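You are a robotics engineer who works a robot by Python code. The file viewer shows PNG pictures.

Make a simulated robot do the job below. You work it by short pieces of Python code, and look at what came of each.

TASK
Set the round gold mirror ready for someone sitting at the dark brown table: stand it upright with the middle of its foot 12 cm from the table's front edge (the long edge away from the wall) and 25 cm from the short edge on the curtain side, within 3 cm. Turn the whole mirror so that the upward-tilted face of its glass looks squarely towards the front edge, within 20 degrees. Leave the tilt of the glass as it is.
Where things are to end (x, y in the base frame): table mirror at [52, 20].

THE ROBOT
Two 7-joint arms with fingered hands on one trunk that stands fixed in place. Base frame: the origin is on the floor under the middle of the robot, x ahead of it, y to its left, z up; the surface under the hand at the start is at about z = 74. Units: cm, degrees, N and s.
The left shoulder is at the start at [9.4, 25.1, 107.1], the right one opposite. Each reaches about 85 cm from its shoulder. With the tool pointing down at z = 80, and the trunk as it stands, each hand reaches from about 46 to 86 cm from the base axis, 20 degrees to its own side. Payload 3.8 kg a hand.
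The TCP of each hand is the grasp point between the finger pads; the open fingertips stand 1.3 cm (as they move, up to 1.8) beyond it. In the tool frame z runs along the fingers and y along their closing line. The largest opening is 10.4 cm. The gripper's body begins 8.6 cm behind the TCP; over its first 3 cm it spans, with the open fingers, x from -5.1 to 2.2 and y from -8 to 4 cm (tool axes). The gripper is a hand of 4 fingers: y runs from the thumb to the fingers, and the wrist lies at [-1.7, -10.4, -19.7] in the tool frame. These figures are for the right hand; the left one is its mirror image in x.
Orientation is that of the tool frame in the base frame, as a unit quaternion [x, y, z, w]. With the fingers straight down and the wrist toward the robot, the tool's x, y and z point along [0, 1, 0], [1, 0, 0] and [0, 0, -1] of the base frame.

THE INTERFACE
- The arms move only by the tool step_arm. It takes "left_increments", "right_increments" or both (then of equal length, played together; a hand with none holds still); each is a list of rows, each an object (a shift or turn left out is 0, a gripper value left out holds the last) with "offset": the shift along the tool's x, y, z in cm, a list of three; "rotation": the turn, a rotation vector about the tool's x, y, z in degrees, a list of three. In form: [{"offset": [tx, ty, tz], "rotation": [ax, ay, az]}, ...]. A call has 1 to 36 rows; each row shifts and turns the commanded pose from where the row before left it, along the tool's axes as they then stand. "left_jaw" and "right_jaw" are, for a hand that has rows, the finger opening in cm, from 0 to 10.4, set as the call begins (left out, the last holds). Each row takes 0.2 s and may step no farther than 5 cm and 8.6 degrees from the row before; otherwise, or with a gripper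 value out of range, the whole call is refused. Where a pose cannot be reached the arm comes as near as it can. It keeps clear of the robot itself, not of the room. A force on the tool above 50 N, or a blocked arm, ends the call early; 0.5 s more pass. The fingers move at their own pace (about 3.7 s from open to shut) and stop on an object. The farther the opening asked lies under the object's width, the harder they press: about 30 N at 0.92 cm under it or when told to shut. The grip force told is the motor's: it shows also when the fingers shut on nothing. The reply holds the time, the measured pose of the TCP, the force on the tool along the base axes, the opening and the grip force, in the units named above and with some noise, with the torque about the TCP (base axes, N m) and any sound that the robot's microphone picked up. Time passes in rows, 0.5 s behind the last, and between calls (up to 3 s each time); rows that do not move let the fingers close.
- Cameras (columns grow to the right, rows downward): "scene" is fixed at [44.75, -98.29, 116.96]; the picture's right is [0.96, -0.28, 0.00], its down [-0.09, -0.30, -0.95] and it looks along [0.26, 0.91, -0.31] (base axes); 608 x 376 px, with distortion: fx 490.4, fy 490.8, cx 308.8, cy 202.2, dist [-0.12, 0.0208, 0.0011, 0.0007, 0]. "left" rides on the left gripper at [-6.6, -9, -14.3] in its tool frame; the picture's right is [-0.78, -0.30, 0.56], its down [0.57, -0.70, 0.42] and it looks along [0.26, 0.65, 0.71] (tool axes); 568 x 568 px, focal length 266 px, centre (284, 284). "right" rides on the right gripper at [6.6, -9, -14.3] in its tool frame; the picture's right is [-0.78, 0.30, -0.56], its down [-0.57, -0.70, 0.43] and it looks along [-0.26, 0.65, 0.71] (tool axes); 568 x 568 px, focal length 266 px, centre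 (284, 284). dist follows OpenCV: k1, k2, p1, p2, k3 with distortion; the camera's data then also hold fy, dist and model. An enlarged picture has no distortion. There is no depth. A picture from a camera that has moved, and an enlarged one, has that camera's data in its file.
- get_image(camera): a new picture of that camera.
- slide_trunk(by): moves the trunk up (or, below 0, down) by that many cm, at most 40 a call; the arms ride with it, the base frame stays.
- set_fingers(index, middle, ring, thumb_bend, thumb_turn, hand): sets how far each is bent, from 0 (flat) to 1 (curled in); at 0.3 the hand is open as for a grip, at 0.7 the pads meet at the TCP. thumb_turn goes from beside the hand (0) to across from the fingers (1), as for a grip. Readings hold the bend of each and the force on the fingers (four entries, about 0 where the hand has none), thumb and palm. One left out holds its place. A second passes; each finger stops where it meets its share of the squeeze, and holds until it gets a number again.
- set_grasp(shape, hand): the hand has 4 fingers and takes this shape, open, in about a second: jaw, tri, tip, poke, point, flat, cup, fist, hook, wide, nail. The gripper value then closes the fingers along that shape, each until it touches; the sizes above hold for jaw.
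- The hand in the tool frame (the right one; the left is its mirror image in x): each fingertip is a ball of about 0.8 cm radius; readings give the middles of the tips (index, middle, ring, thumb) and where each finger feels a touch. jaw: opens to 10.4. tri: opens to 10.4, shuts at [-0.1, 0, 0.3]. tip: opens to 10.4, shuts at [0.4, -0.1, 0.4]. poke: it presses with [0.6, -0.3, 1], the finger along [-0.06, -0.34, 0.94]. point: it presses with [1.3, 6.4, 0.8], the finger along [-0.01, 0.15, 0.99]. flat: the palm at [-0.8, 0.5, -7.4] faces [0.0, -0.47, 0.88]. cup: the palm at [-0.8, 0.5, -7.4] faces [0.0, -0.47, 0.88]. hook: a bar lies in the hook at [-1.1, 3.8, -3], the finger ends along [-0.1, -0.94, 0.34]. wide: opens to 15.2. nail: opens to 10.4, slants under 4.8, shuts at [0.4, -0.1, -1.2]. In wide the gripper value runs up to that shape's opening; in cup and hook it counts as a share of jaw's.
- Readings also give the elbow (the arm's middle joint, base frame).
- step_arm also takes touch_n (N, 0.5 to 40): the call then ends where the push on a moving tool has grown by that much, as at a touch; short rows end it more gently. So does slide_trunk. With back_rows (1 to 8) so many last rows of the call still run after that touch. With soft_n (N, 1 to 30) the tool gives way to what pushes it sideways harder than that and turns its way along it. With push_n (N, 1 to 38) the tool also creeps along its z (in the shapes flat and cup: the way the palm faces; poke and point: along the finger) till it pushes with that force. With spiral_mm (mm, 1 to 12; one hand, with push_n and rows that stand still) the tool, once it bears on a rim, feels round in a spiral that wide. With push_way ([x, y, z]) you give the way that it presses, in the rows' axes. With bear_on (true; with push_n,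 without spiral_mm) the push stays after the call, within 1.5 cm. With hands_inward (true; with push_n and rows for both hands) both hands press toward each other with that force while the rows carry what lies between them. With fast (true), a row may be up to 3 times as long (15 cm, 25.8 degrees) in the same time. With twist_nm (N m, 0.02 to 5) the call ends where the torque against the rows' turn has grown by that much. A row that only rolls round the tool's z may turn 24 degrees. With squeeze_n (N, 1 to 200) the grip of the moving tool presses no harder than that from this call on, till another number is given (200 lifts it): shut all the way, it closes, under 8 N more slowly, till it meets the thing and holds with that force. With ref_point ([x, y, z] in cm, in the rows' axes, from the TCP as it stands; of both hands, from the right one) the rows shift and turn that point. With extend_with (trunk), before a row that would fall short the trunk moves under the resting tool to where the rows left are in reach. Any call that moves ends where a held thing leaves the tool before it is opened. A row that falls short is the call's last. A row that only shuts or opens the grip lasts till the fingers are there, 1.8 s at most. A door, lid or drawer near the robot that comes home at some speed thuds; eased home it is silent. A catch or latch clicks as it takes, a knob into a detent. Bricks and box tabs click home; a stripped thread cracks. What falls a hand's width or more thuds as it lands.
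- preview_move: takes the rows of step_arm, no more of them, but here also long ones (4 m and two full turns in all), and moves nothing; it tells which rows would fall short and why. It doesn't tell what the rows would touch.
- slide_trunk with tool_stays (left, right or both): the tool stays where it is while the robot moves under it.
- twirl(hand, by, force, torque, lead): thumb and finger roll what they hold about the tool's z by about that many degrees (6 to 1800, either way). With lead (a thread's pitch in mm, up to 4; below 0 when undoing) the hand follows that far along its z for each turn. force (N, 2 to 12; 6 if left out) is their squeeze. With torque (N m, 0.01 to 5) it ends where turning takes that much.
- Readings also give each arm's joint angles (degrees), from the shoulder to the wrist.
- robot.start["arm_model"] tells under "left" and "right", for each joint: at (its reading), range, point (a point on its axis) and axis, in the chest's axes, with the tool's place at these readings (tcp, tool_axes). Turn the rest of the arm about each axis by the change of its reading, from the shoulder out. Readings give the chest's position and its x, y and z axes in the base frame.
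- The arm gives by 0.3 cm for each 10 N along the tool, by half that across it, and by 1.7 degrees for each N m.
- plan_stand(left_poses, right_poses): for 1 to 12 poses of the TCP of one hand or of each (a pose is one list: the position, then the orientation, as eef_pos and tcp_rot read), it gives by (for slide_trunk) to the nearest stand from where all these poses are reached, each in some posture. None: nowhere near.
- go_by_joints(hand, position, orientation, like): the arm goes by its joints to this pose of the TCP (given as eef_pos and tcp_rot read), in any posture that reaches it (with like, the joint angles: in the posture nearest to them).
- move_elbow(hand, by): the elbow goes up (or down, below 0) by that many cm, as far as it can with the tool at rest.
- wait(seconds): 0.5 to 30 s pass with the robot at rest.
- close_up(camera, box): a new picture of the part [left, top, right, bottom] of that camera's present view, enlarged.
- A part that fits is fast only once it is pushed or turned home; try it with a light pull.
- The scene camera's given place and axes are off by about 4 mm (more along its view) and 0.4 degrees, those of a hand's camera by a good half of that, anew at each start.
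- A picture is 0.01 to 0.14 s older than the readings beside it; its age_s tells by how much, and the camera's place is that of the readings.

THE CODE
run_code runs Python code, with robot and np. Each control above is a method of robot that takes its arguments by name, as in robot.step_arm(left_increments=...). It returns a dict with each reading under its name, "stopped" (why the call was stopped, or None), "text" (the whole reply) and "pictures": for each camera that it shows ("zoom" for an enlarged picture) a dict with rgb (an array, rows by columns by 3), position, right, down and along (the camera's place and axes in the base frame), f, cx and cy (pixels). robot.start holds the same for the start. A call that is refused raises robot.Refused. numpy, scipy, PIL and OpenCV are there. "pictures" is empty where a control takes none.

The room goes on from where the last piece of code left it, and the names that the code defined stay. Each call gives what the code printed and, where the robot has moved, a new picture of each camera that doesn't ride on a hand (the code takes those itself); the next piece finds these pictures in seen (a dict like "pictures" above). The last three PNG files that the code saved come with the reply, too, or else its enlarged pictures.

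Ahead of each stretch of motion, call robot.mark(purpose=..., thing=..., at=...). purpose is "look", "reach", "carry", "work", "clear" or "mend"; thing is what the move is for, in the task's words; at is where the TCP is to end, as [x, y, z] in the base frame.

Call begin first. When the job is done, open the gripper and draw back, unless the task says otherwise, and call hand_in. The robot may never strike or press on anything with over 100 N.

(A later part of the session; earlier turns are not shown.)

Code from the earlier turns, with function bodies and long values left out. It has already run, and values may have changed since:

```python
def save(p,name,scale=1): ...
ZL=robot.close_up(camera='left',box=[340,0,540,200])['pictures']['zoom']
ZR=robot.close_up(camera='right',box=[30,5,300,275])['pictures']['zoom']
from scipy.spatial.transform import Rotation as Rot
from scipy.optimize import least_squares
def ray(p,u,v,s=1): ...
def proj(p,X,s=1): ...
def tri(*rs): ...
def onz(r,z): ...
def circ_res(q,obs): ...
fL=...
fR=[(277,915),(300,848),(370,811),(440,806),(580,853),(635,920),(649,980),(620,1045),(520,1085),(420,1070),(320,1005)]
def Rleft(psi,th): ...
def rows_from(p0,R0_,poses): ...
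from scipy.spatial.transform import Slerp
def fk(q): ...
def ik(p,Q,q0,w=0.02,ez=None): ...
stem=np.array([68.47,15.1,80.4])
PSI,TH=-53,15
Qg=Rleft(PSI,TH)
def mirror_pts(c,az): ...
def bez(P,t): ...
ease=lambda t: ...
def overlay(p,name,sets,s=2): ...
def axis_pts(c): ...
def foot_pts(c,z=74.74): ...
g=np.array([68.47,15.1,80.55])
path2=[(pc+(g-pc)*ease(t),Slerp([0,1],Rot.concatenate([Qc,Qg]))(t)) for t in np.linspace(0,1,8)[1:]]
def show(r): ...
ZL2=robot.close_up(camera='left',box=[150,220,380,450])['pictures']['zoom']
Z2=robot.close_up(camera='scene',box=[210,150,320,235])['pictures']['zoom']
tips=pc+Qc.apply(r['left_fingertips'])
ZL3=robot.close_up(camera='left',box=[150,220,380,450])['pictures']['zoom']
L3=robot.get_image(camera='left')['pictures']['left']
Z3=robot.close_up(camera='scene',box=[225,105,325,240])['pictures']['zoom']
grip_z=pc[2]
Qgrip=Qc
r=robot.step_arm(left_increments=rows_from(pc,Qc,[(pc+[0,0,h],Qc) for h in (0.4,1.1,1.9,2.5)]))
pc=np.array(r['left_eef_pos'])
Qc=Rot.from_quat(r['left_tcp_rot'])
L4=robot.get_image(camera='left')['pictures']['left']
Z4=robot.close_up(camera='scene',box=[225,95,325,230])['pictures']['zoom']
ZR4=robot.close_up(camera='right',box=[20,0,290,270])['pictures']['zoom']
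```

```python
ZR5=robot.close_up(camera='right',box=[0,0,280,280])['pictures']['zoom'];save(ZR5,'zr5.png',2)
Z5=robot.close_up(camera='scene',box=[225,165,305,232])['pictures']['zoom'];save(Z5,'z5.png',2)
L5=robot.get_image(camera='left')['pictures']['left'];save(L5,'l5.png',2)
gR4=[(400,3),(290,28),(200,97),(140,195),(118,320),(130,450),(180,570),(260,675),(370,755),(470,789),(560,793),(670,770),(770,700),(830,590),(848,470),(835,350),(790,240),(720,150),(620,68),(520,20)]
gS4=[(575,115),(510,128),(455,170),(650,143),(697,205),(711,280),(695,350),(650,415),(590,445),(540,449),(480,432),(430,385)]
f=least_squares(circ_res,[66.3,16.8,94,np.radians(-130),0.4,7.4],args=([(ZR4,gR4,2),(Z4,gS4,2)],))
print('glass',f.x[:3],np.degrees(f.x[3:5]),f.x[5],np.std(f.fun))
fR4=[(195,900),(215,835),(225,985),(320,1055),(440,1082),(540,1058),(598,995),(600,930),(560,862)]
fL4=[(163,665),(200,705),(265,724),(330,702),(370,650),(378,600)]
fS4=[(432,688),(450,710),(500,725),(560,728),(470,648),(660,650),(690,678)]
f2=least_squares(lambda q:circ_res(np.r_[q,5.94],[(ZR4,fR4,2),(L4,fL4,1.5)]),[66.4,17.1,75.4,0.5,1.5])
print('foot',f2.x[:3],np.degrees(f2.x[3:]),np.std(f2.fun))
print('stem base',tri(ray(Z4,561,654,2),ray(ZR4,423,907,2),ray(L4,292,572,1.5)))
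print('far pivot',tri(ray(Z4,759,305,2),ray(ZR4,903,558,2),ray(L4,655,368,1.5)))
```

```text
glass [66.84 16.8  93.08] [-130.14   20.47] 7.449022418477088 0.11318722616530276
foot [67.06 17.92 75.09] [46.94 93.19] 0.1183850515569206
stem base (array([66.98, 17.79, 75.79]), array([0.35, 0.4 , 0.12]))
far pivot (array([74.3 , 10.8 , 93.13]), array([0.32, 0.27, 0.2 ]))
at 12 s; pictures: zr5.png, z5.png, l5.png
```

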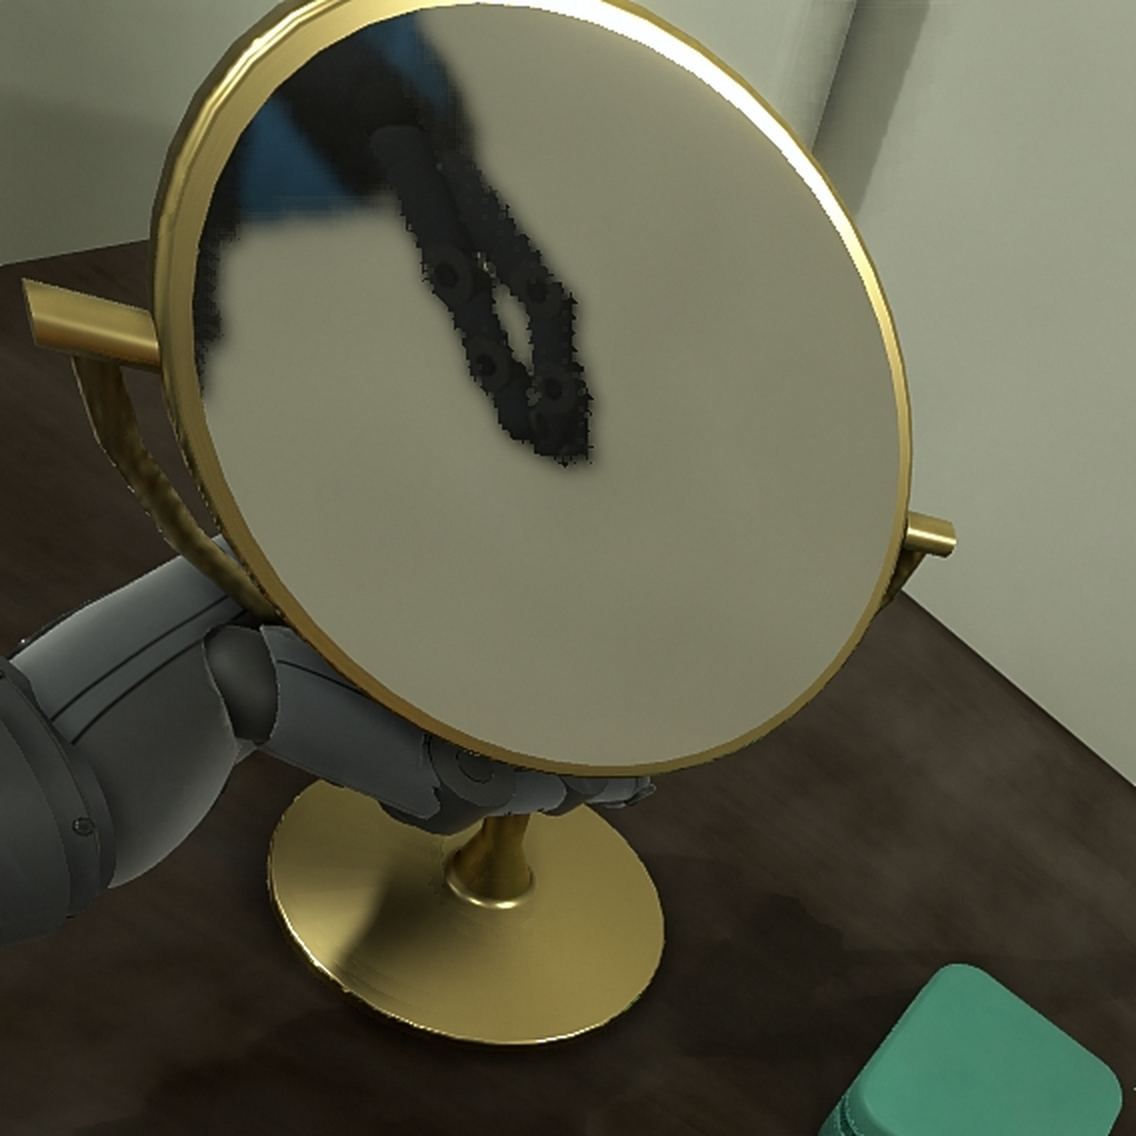

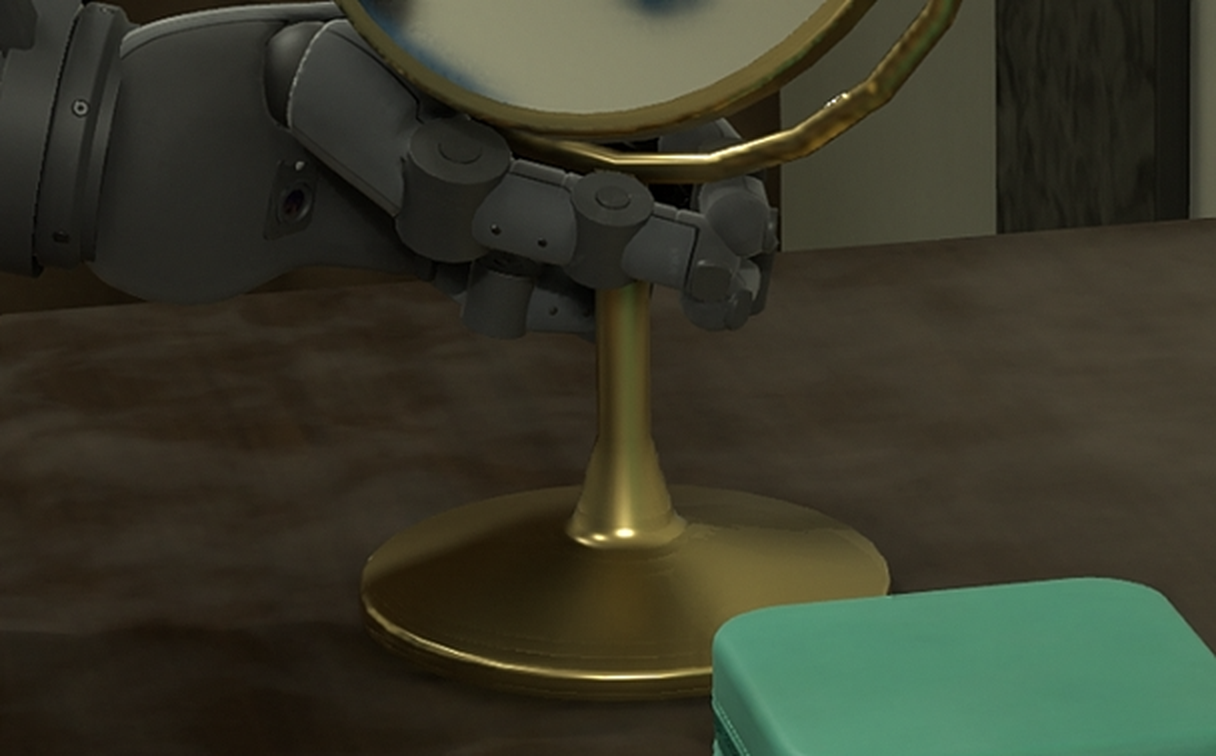

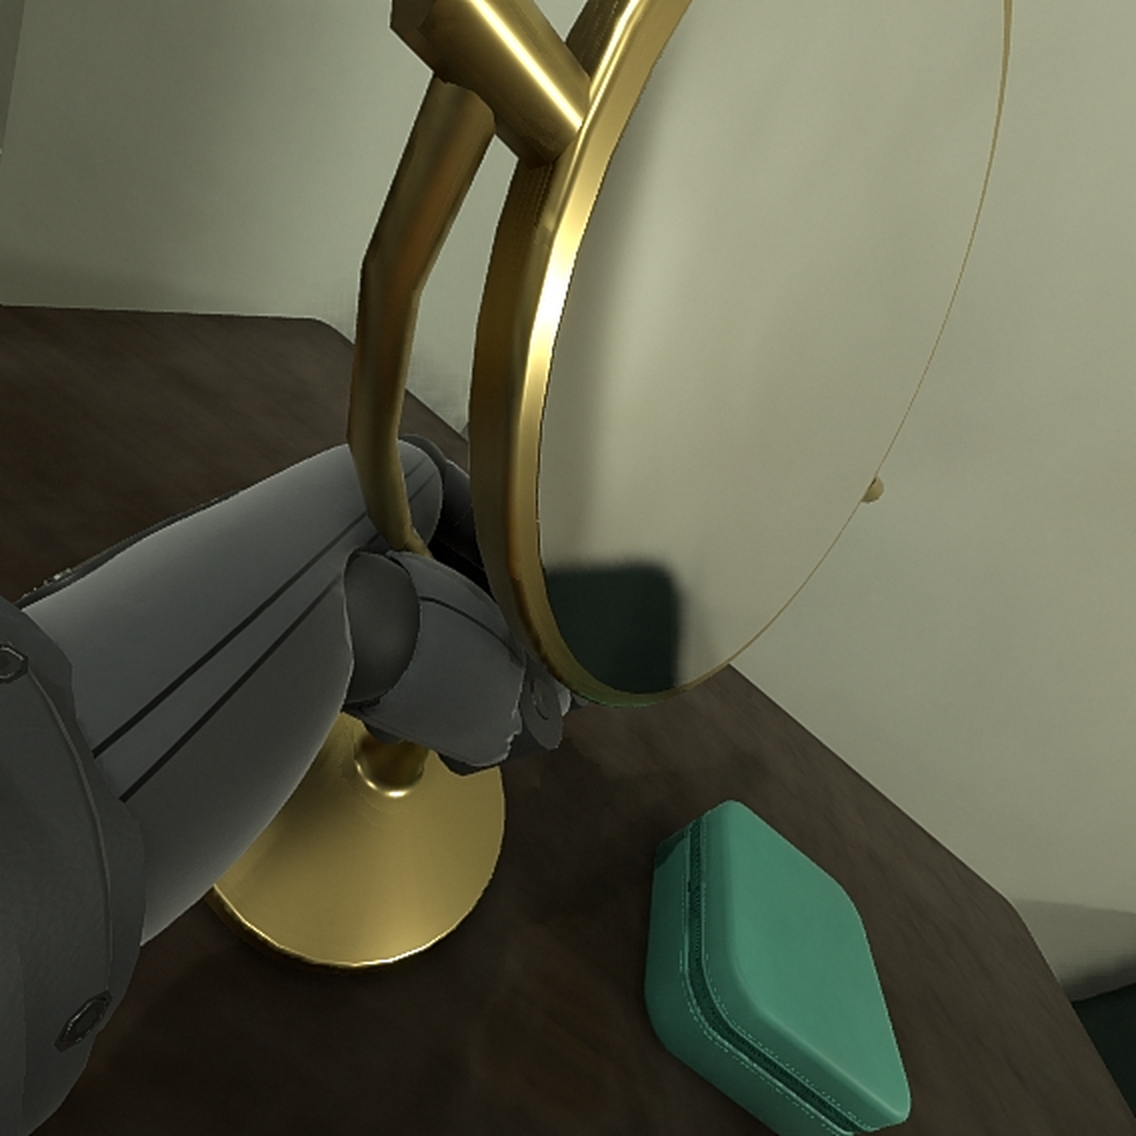

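```python
robot.mark(purpose='mend',thing='round gold mirror (stand it, grip the stem anew)',at=[67.0,18.0,81.0])
r=robot.step_arm(left_increments=rows_from(pc,Qc,[(pc+[0,0,-h],Qc) for h in (0.15,0.3,0.5,0.75,1.0)]))
show(r)
pc=np.array(r['left_eef_pos']);Qc=Rot.from_quat(r['left_tcp_rot'])
c2=np.array([67.06,17.92])
ZL6=robot.close_up(camera='left',box=[80,270,310,500])['pictures']['zoom']
ZR6=robot.close_up(camera='right',box=[50,155,180,285])['pictures']['zoom']
Z6=robot.close_up(camera='scene',box=[225,105,325,240])['pictures']['zoom']
overlay(ZL6,'a.png',[(axis_pts(c2),'red'),(foot_pts(c2),'cyan')])
overlay(ZR6,'b.png',[(axis_pts(c2),'red'),(foot_pts(c2),'cyan')])
overlay(Z6,'c.png',[(axis_pts(c2),'red'),(foot_pts(c2),'cyan')])
```

```text
t: 13.2
left_eef_pos: [68.4, 15.08, 82.16]
left_tcp_rot: [0.351, 0.71, -0.27, 0.547]
left_contact_force: [-0.2, 0.2, -0.7]
left_torque: [0.01, -0.03, 0.01]
left_grip_width: 0.01
left_grasp_force: 30.4
left_shape: tri
left_bend: [0.7, 0.71, 1.0, 0.75, 1.0]
left_finger forces: [0.0, 0.1, 0.0, 0.1, 0.0, 0.1]
left_fingertips: [[-0.67, 0.75, 0.33], [1.2, 0.48, 0.11], [2.98, -0.38, -6.29], [0.03, 0.11, -0.12]]
left_joint angles: [25.9, 11.4, -12.1, 100.9, 14.7, -33.9, 81.2]
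left_elbow: [20.28, 30.92, 76.87]
left joints allow a turn about the tool's z of: [330.0, -160.0]
trunk travel left (down, up): [-22.5, 53.1]
stopped in row 5 (left hand): the held thing left the tool; the commanded pose is now the measured one 
stopped stopped in row 5 (left hand): the held thing left the tool; the commanded pose is now the measured one
at 13 s; pictures: scene, a.png, b.png, c.png
```

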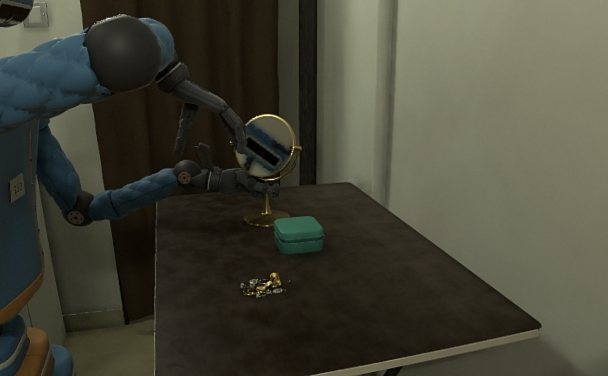

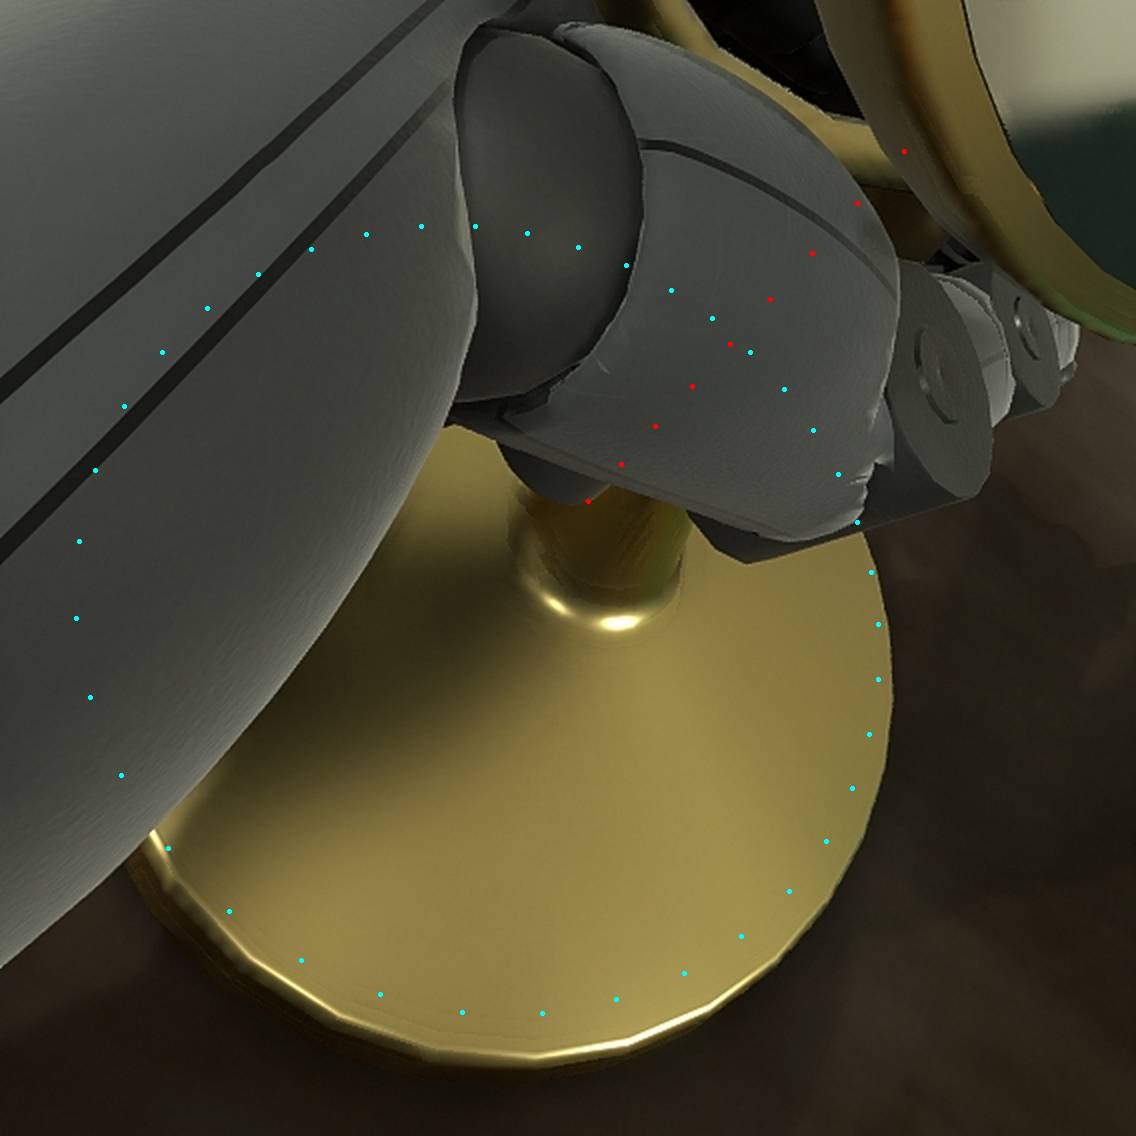

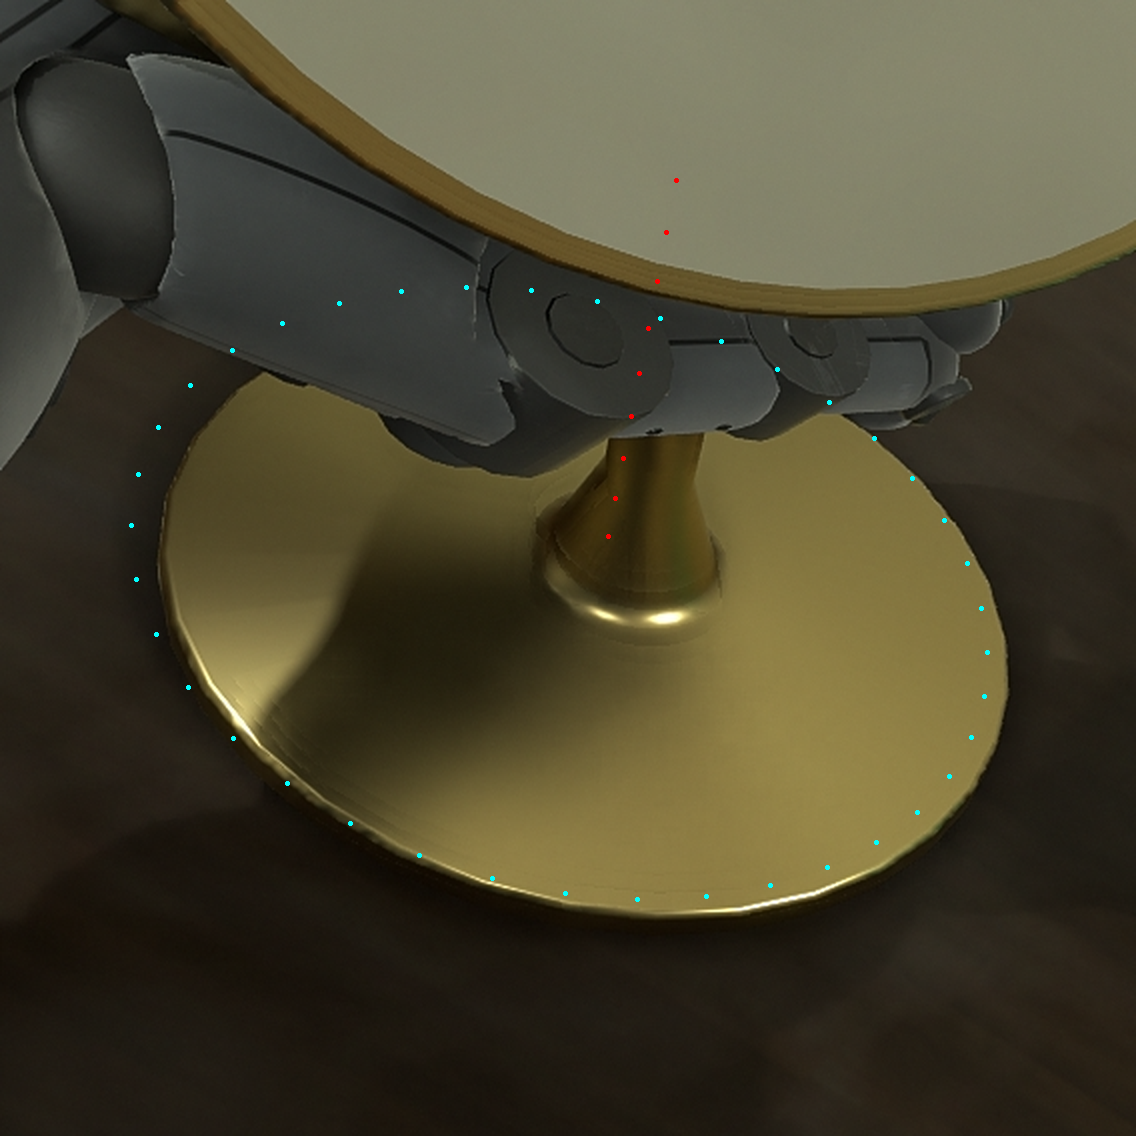

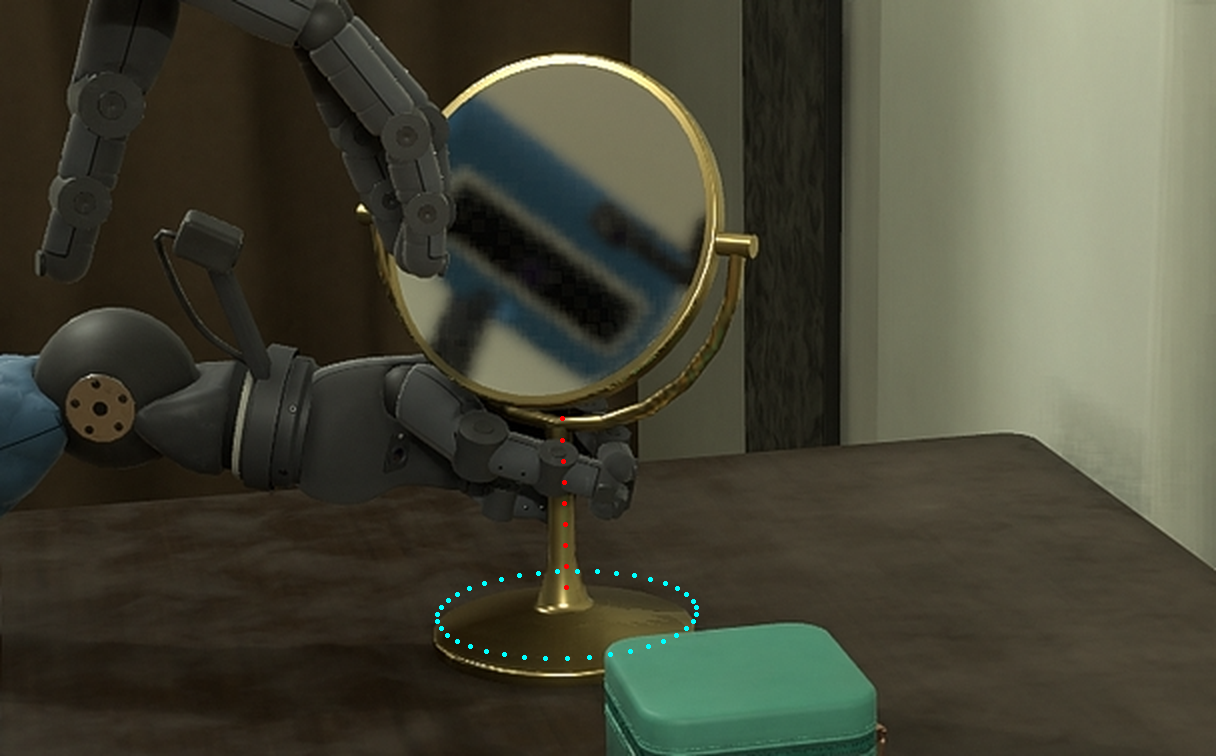

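```python
fL6=[(152,832),(250,958),(335,1015),(430,1050),(530,1058),(625,1045),(710,1008),(778,960),(860,842),(892,690),(863,533)]
fR6=[(262,374),(190,452),(162,560),(208,688),(300,786),(420,857),(570,907),(660,912),(815,896),(935,830),(1005,700),(985,578),(925,484),(850,422)]
for name,obs in (('both',[(ZL6,fL6,2),(ZR6,fR6,2)]),):
    f2=least_squares(lambda q:circ_res(np.r_[q[:3],0,np.pi/2,q[3]],obs),[67,17.6,74.6,5.9]);print(name,f2.x,np.std(f2.fun))
for z in (74.4,74.6):
  for name,obs in (('L6',[(ZL6,fL6,2)]),('R6',[(ZR6,fR6,2)]),('L0',[(ZL,fL,2)]),('R0',[(ZR,fR,2)])):
    f2=least_squares(lambda q:circ_res(np.r_[q[:2],z,0,np.pi/2,q[2]],obs),[67,16.6,5.9]);print(z,name,f2.x,np.std(f2.fun))
ZR7=robot.close_up(camera='right',box=[0,0,280,280])['pictures']['zoom'];save(ZR7,'zr7.png',2)
Z7=robot.close_up(camera='scene',box=[230,110,305,185])['pictures']['zoom'];save(Z7,'z7.png',2)
L7=robot.get_image(camera='left')['pictures']['left'];save(L7,'l7.png',2)
for p in (ZR,ZR4,ZR5,ZR6,ZR7): print(p['position'],p['along']*100,p['right']*100)
```

```text
both [66.91 17.44 74.78  5.9 ] 0.10675601535011246
74.4 L6 [66.98 17.37  5.95] 0.01076914573278332
74.4 R6 [67.28 17.59  5.95] 0.02520426486724498
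74.4 L0 [68.77 14.94  6.02] 0.054091904327373916
74.4 R0 [68.81 15.26  5.97] 0.060411195211524986
74.6 L6 [66.83 17.39  5.89] 0.010648279899642898
74.6 R6 [67.15 17.52  5.91] 0.025068282860945684
74.6 L0 [68.58 15.05  5.98] 0.053789967937046886
74.6 R0 [68.67 15.2   5.94] 0.06008517688874483
[ 43.02   4.67 111.46] [ 64.77 -26.63 -71.38] [ 29.64 -77.51  55.8 ]
[ 43.14   4.59 111.47] [ 64.69 -26.73 -71.43] [ 29.63 -77.49  55.83]
[ 43.14   4.59 111.47] [ 64.69 -26.73 -71.43] [ 29.63 -77.49  55.83]
[ 43.13   4.58 111.47] [ 64.7  -26.72 -71.42] [ 29.62 -77.5   55.82]
[ 43.13   4.58 111.47] [ 64.7  -26.72 -71.42] [ 29.62 -77.5   55.82]
at 13 s; pictures: zr7.png, z7.png, l7.png
```

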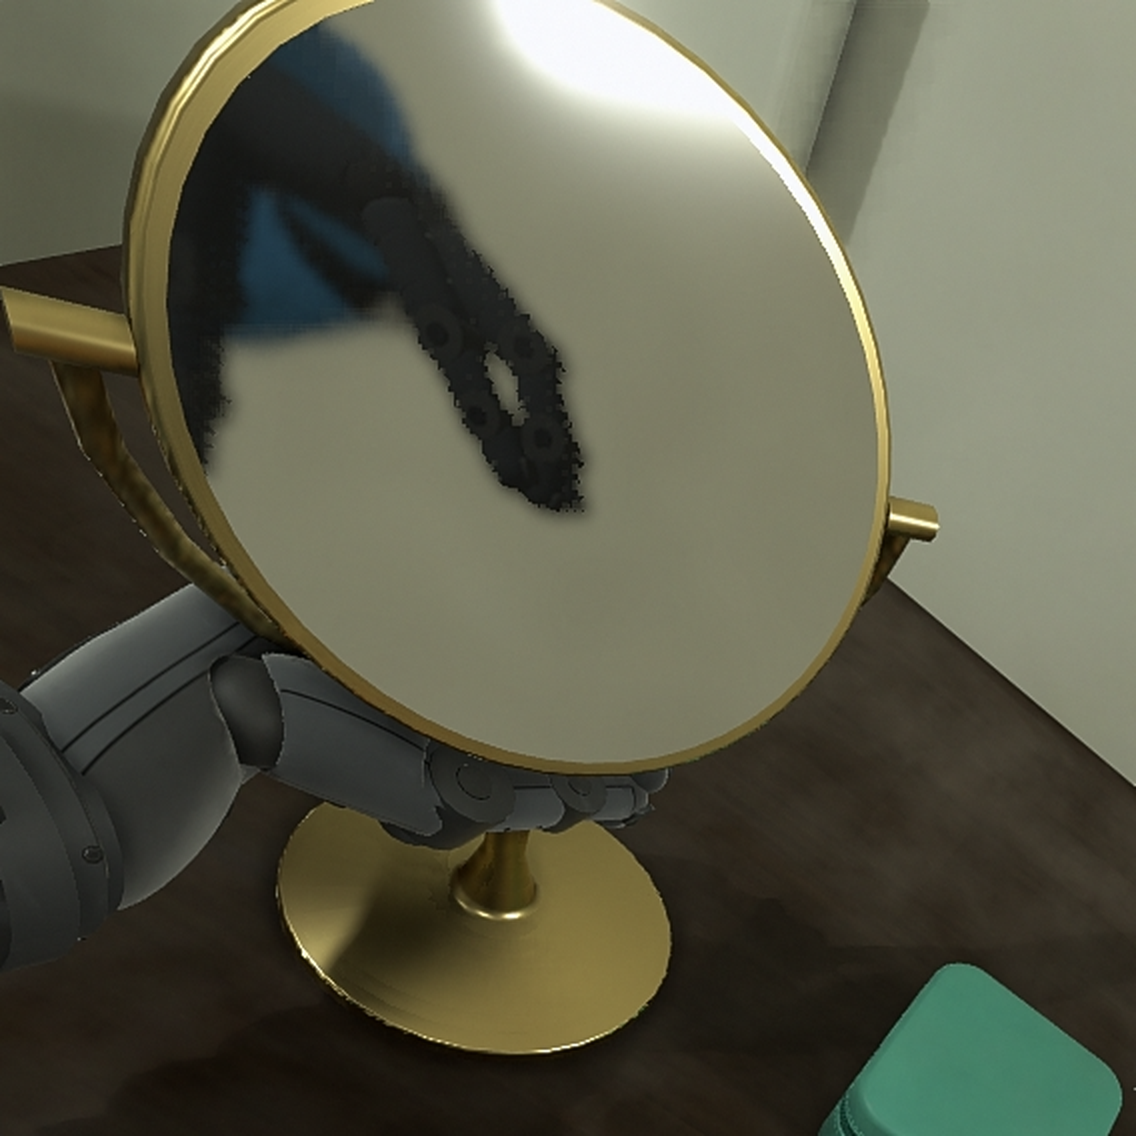

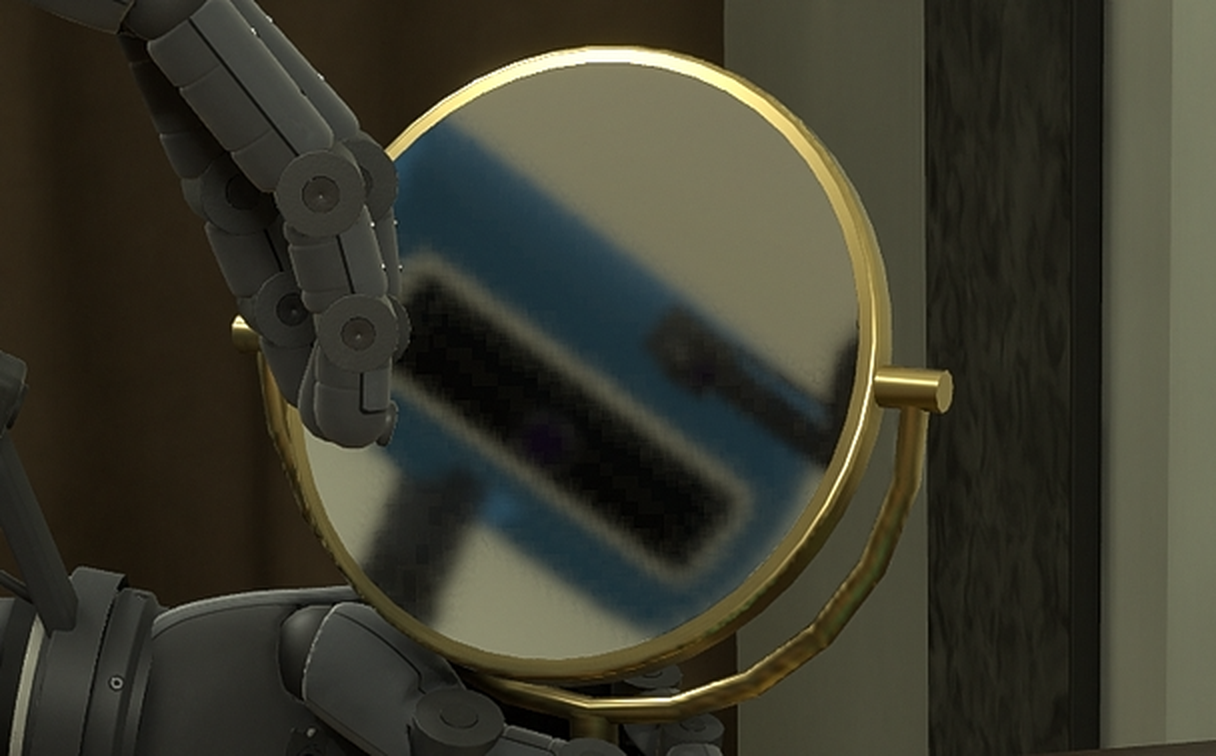

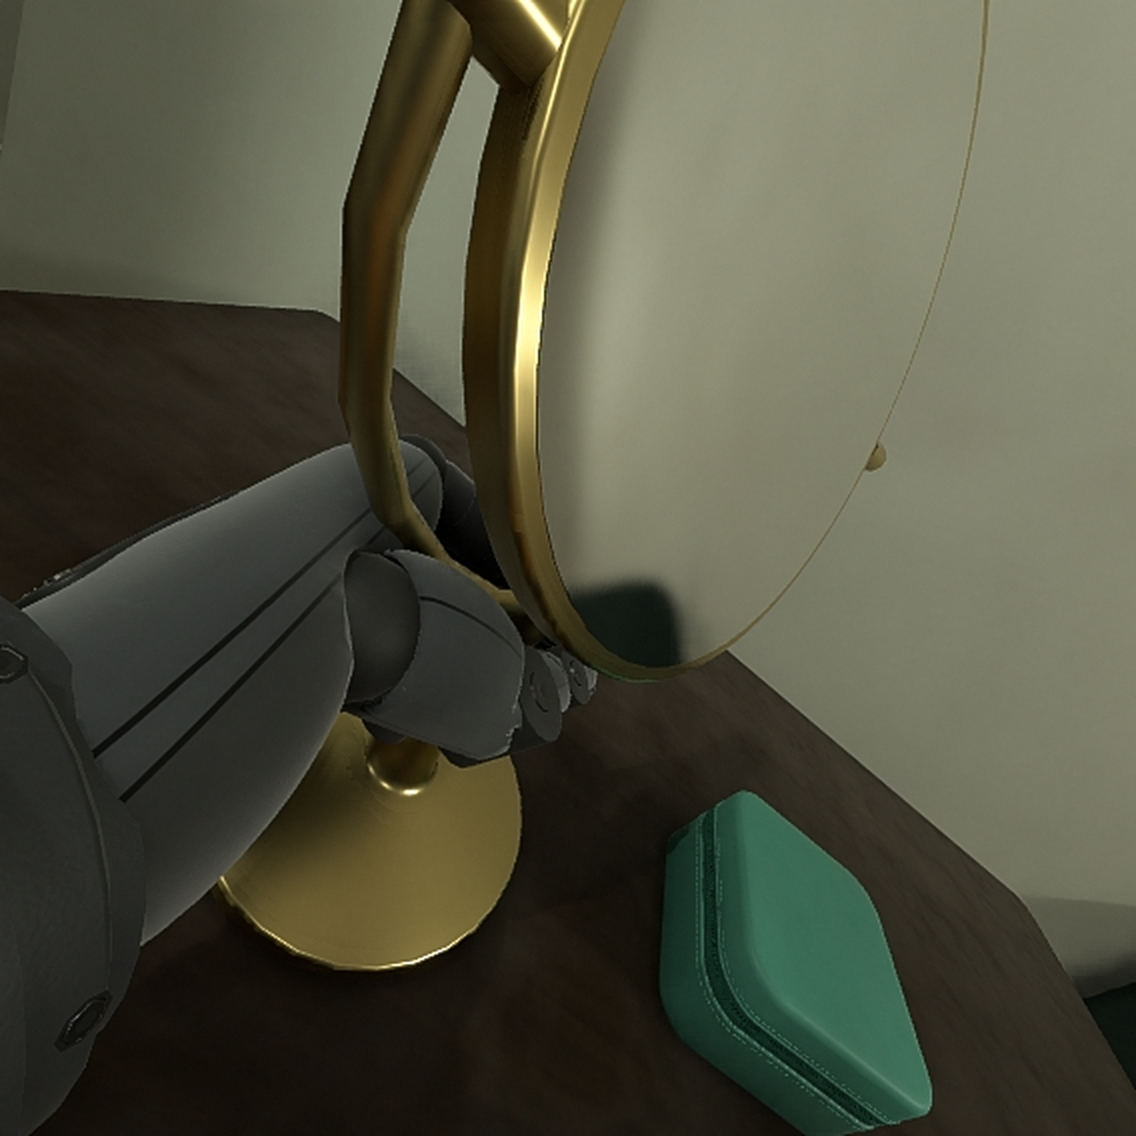

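```python
gR7=[(380,1),(290,38),(225,104),(180,200),(167,310),(180,410),(225,520),(300,630),(400,710),(500,752),(600,762),(700,742),(790,680),(850,585),(878,460),(866,340),(820,225),(750,135),(670,60),(590,11)]
gS7=[(605,63),(520,78),(450,115),(400,162),(700,81),(780,137),(835,215),(859,310),(850,410),(810,500),(740,585),(650,640),(540,660),(450,638),(370,585),(315,495)]
f=least_squares(circ_res,[66.3,16.8,94,np.radians(-130),0.4,7.4],args=([(ZR7,gR7,2),(Z7,gS7,2)],))
print('glass',f.x[:3],np.degrees(f.x[3:5]),f.x[5],np.std(f.fun))
print('far pivot',tri(ray(Z7,945,391,2),ray(ZR7,935,524,2),ray(L7,873,456,2)))
print('near pivot',tri(ray(Z7,237,333,2),ray(ZR7,7,318,2)))
fL3=[(232,585),(243,627),(270,668),(310,696),(355,705),(400,696),(432,665),(445,620),(432,560)]
p3=np.array([68.46,15.0,80.5])
for z in (74.4,74.5,74.6,74.7):
    a=least_squares(lambda q:circ_res(np.r_[q[:2],z,0,np.pi/2,q[2]],[(L3,fL3,1.5)]),[68,15,5.9]).x
    b=least_squares(lambda q:circ_res(np.r_[q[:2],z,0,np.pi/2,q[2]],[(ZL6,fL6,2)]),[67,17,5.9]).x
    print(z,a,Qgrip.inv().apply(np.r_[a[:2],80.5]-p3),b)
```

```text
glass [66.67 17.24 92.96] [-128.8    22.93] 7.401522532596581 0.18091226346504916
far pivot (array([74.4 , 11.57, 93.03]), array([0.3 , 0.2 , 0.11]))
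near pivot (array([59.34, 23.29, 92.91]), array([0.28, 0.28]))
74.4 [68.63 15.12  6.12] [-0.    0.21  0.  ] [66.98 17.37  5.95]
74.5 [68.54 15.15  6.08] [ 0.02  0.15 -0.07] [66.91 17.38  5.92]
74.6 [68.45 15.17  6.04] [ 0.04  0.09 -0.14] [66.83 17.39  5.89]
74.7 [68.36 15.19  6.  ] [ 0.06  0.04 -0.21] [66.76 17.4   5.85]
at 13 s; pictures: none, as the robot has not moved
```

```python
stem2=np.array([66.92,17.40,81.0])
Qg2=Rleft(PSI,6);zg2=Qg2.apply([0,0,1])
g2=stem2-0.27*zg2-0.1*Qg2.apply([0,1,0])
sl=Slerp([0,1],Rot.concatenate([Qc,Qg2]))
hs=[0.01,0.04,0.08,0.15,0.27,0.45,0.66,0.85,0.96,1.0];vs=[0.15,0.35,0.55,0.72,0.86,0.95,1,1,1,1]
path=[(np.r_[pc[:2]+(g2-pc)[:2]*h,pc[2]+(g2-pc)[2]*v],sl(v)) for h,v in zip(hs,vs)]
r=robot.step_arm(left_increments=rows_from(pc,Qc,path),left_jaw=2.6)
show(r)
pc=np.array(r['left_eef_pos']);Qc=Rot.from_quat(r['left_tcp_rot']);tips=pc+Qc.apply(r['left_fingertips'])
print('stem in tool',Qc.inv().apply(stem2-pc))
ZL8=robot.close_up(camera='left',box=[130,250,370,490])['pictures']['zoom']
overlay(ZL8,'a.png',[(axis_pts(stem2),'red'),(foot_pts(stem2,74.5),'cyan'),(tips,'lime')])
Z8=robot.close_up(camera='scene',box=[225,170,305,232])['pictures']['zoom'];overlay(Z8,'b.png',[(axis_pts(stem2),'red'),(tips,'lime')])
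ZR8=robot.close_up(camera='right',box=[60,150,170,260])['pictures']['zoom'];overlay(ZR8,'c.png',[(axis_pts(stem2),'red'),(tips,'lime')])
```

```text
t: 15.4
left_eef_pos: [66.89, 17.6, 81.0]
left_tcp_rot: [0.334, 0.664, -0.299, 0.598]
left_contact_force: [0.2, -1.0, 0.2]
left_torque: [-0.01, 0.01, -0.01]
left_grip_width: 2.59
left_grasp_force: 0.1
left_shape: tri
left_bend: [0.59, 0.6, 0.95, 0.59, 1.0]
left_finger forces: [0.1, 0.0, 0.1, 0.0, 0.1, 0.0]
left_fingertips: [[-0.98, 2.1, 0.44], [1.15, 2.05, 0.43], [2.95, -0.63, -5.39], [0.04, -2.23, 0.3]]
left_joint angles: [21.3, 17.3, -13.0, 98.8, 21.5, -18.7, 84.2]
left_elbow: [17.62, 33.9, 76.96]
left joints allow a turn about the tool's z of: [320.0, -170.0]
trunk travel left (down, up): [-22.5, 53.1] 
stopped None
stem in tool [-0.02 -0.1   0.18]
at 15 s; pictures: scene, a.png, b.png, c.png
```

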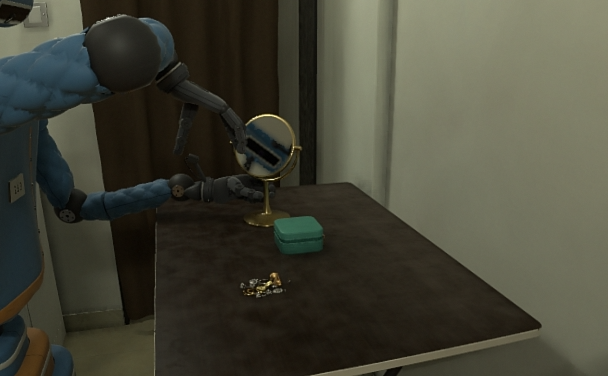

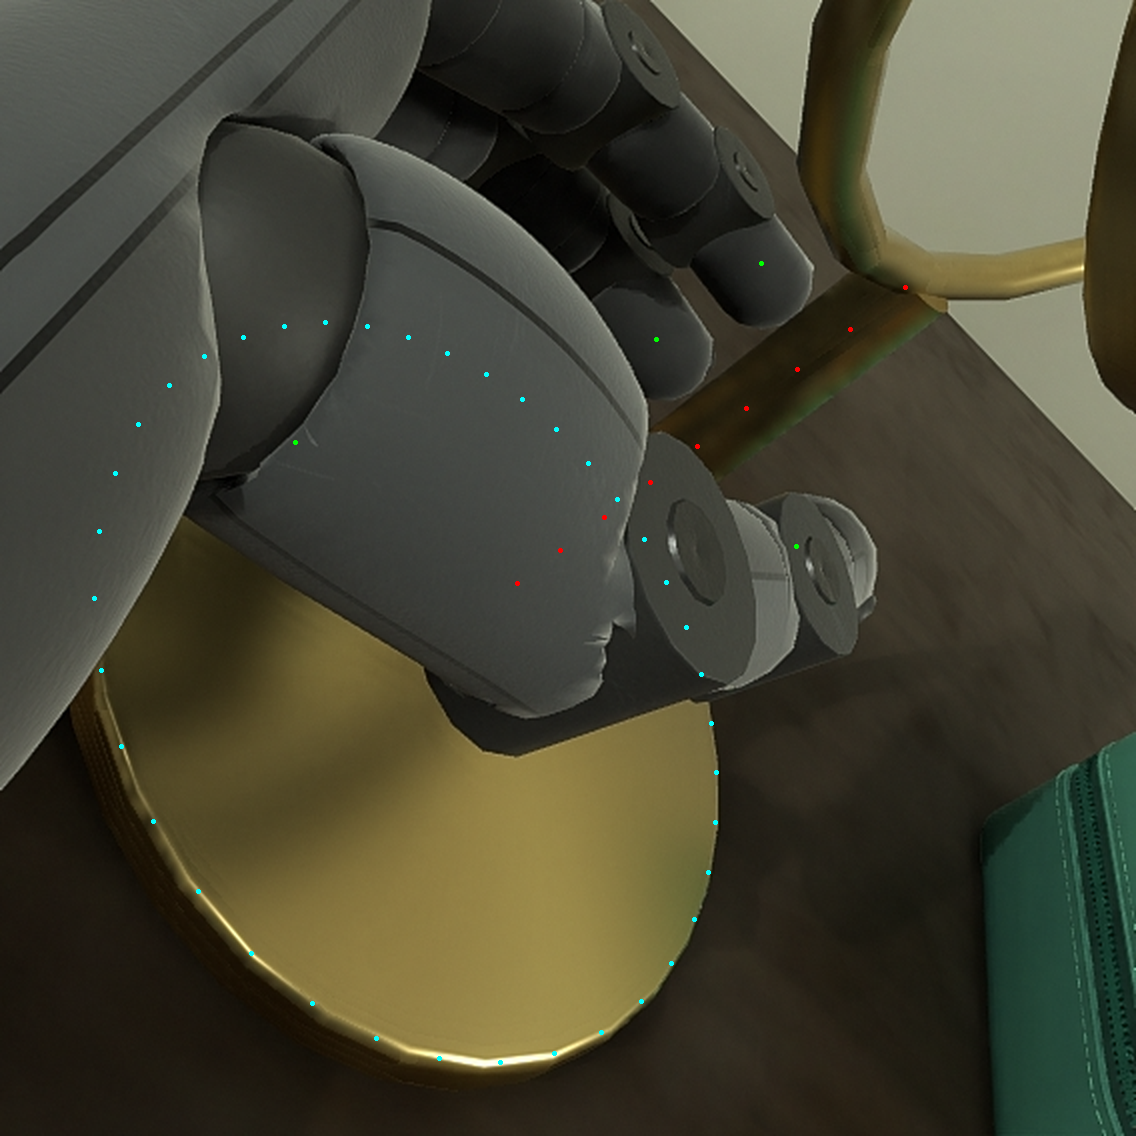

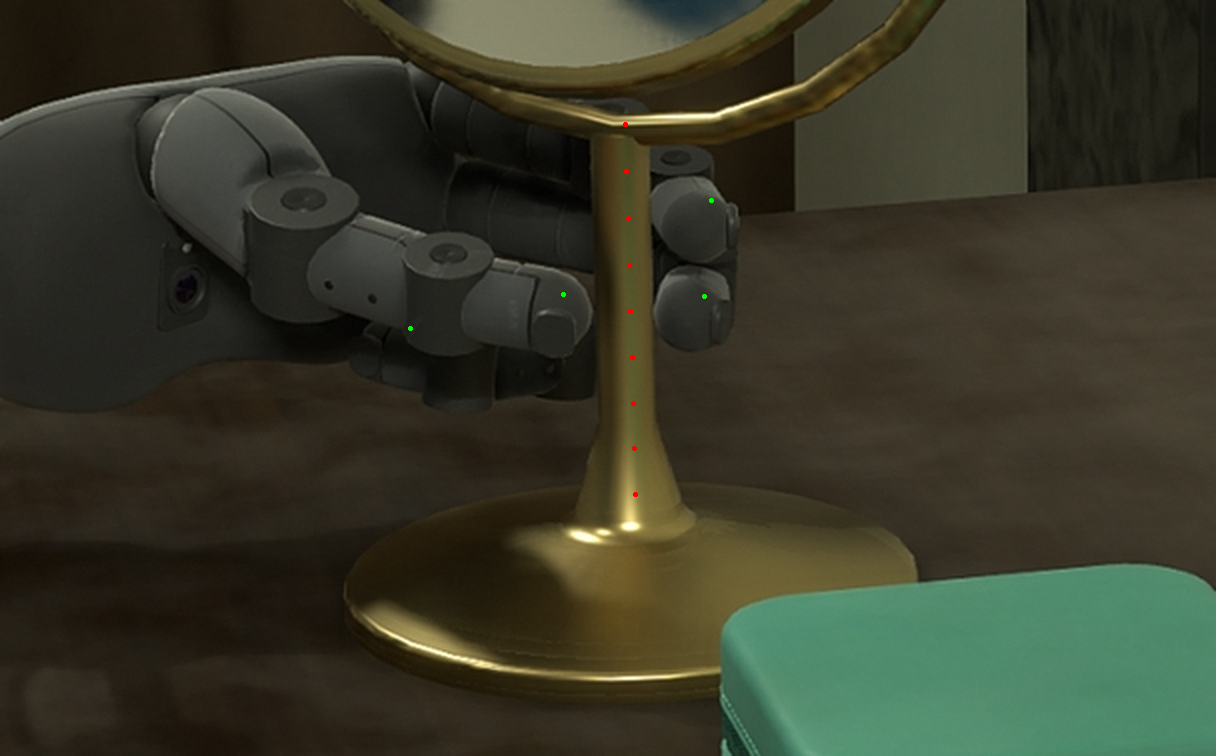

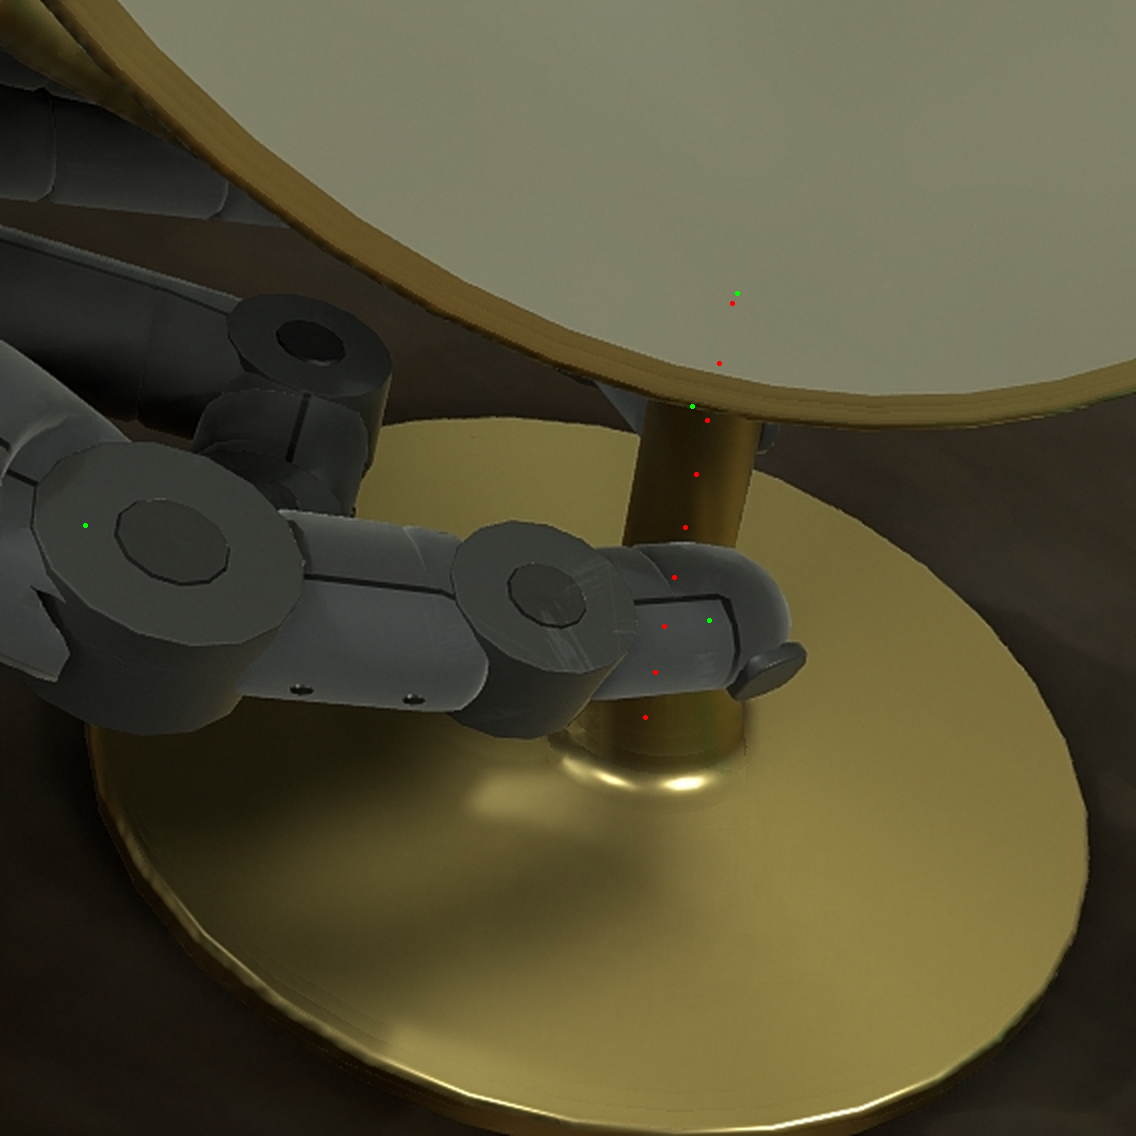

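```python
r=robot.step_arm(left_increments=[{'offset':[0,-0.15,-0.08]},{'offset':[0,0,0]},{'offset':[0,0,0]},{'offset':[0,0,0]},{'offset':[0,0,0]},{'offset':[0,0,0]}],left_jaw=0.0,squeeze_n=18)
show(r)
pc=np.array(r['left_eef_pos']);Qc=Rot.from_quat(r['left_tcp_rot']);tips=pc+Qc.apply(r['left_fingertips'])
print('stem in tool',Qc.inv().apply(stem2-pc))
ZL9=robot.close_up(camera='left',box=[130,250,370,490])['pictures']['zoom']
overlay(ZL9,'a.png',[(axis_pts(stem2),'red'),(foot_pts(stem2,74.5),'cyan'),(tips,'lime')])
Z9=robot.close_up(camera='scene',box=[225,170,305,232])['pictures']['zoom'];overlay(Z9,'b.png',[(axis_pts(stem2),'red'),(tips,'lime')])
ZR9=robot.close_up(camera='right',box=[60,150,170,260])['pictures']['zoom'];overlay(ZR9,'c.png',[(axis_pts(stem2),'red'),(tips,'lime')])
```

```text
t: 17.1
left_eef_pos: [66.55, 17.37, 80.92]
left_tcp_rot: [0.335, 0.664, -0.3, 0.598]
left_contact_force: [0.6, -1.7, -0.2]
left_mean force: [0.28, 0.38, -0.13]
left_torque: [0.0, -0.01, 0.01]
left_grip_width: 1.2
left_grasp_force: 17.9
left_shape: tri
left_bend: [0.64, 0.64, 0.95, 0.68, 1.0]
left_finger forces: [1.6, 2.5, 0.0, 0.0, 4.3, 0.1]
left_fingertips: [[-0.79, 1.62, 0.36], [1.1, 1.56, 0.37], [3.04, -0.63, -5.52], [0.09, -0.77, 0.2]]
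left_touch: [[-0.76, 0.95, 0.22], [1.02, 1.02, 0.23], -, [-0.01, -0.19, 0.17]]
left_joint angles: [21.0, 17.1, -13.0, 99.1, 21.3, -18.8, 84.1]
left_elbow: [17.23, 34.06, 76.91]
left joints allow a turn about the tool's z of: [320.0, -170.0]
trunk travel left (down, up): [-22.5, 53.1] 
stopped None
stem in tool [-0.1   0.32  0.19]
at 17 s; pictures: scene, a.png, b.png, c.png
```

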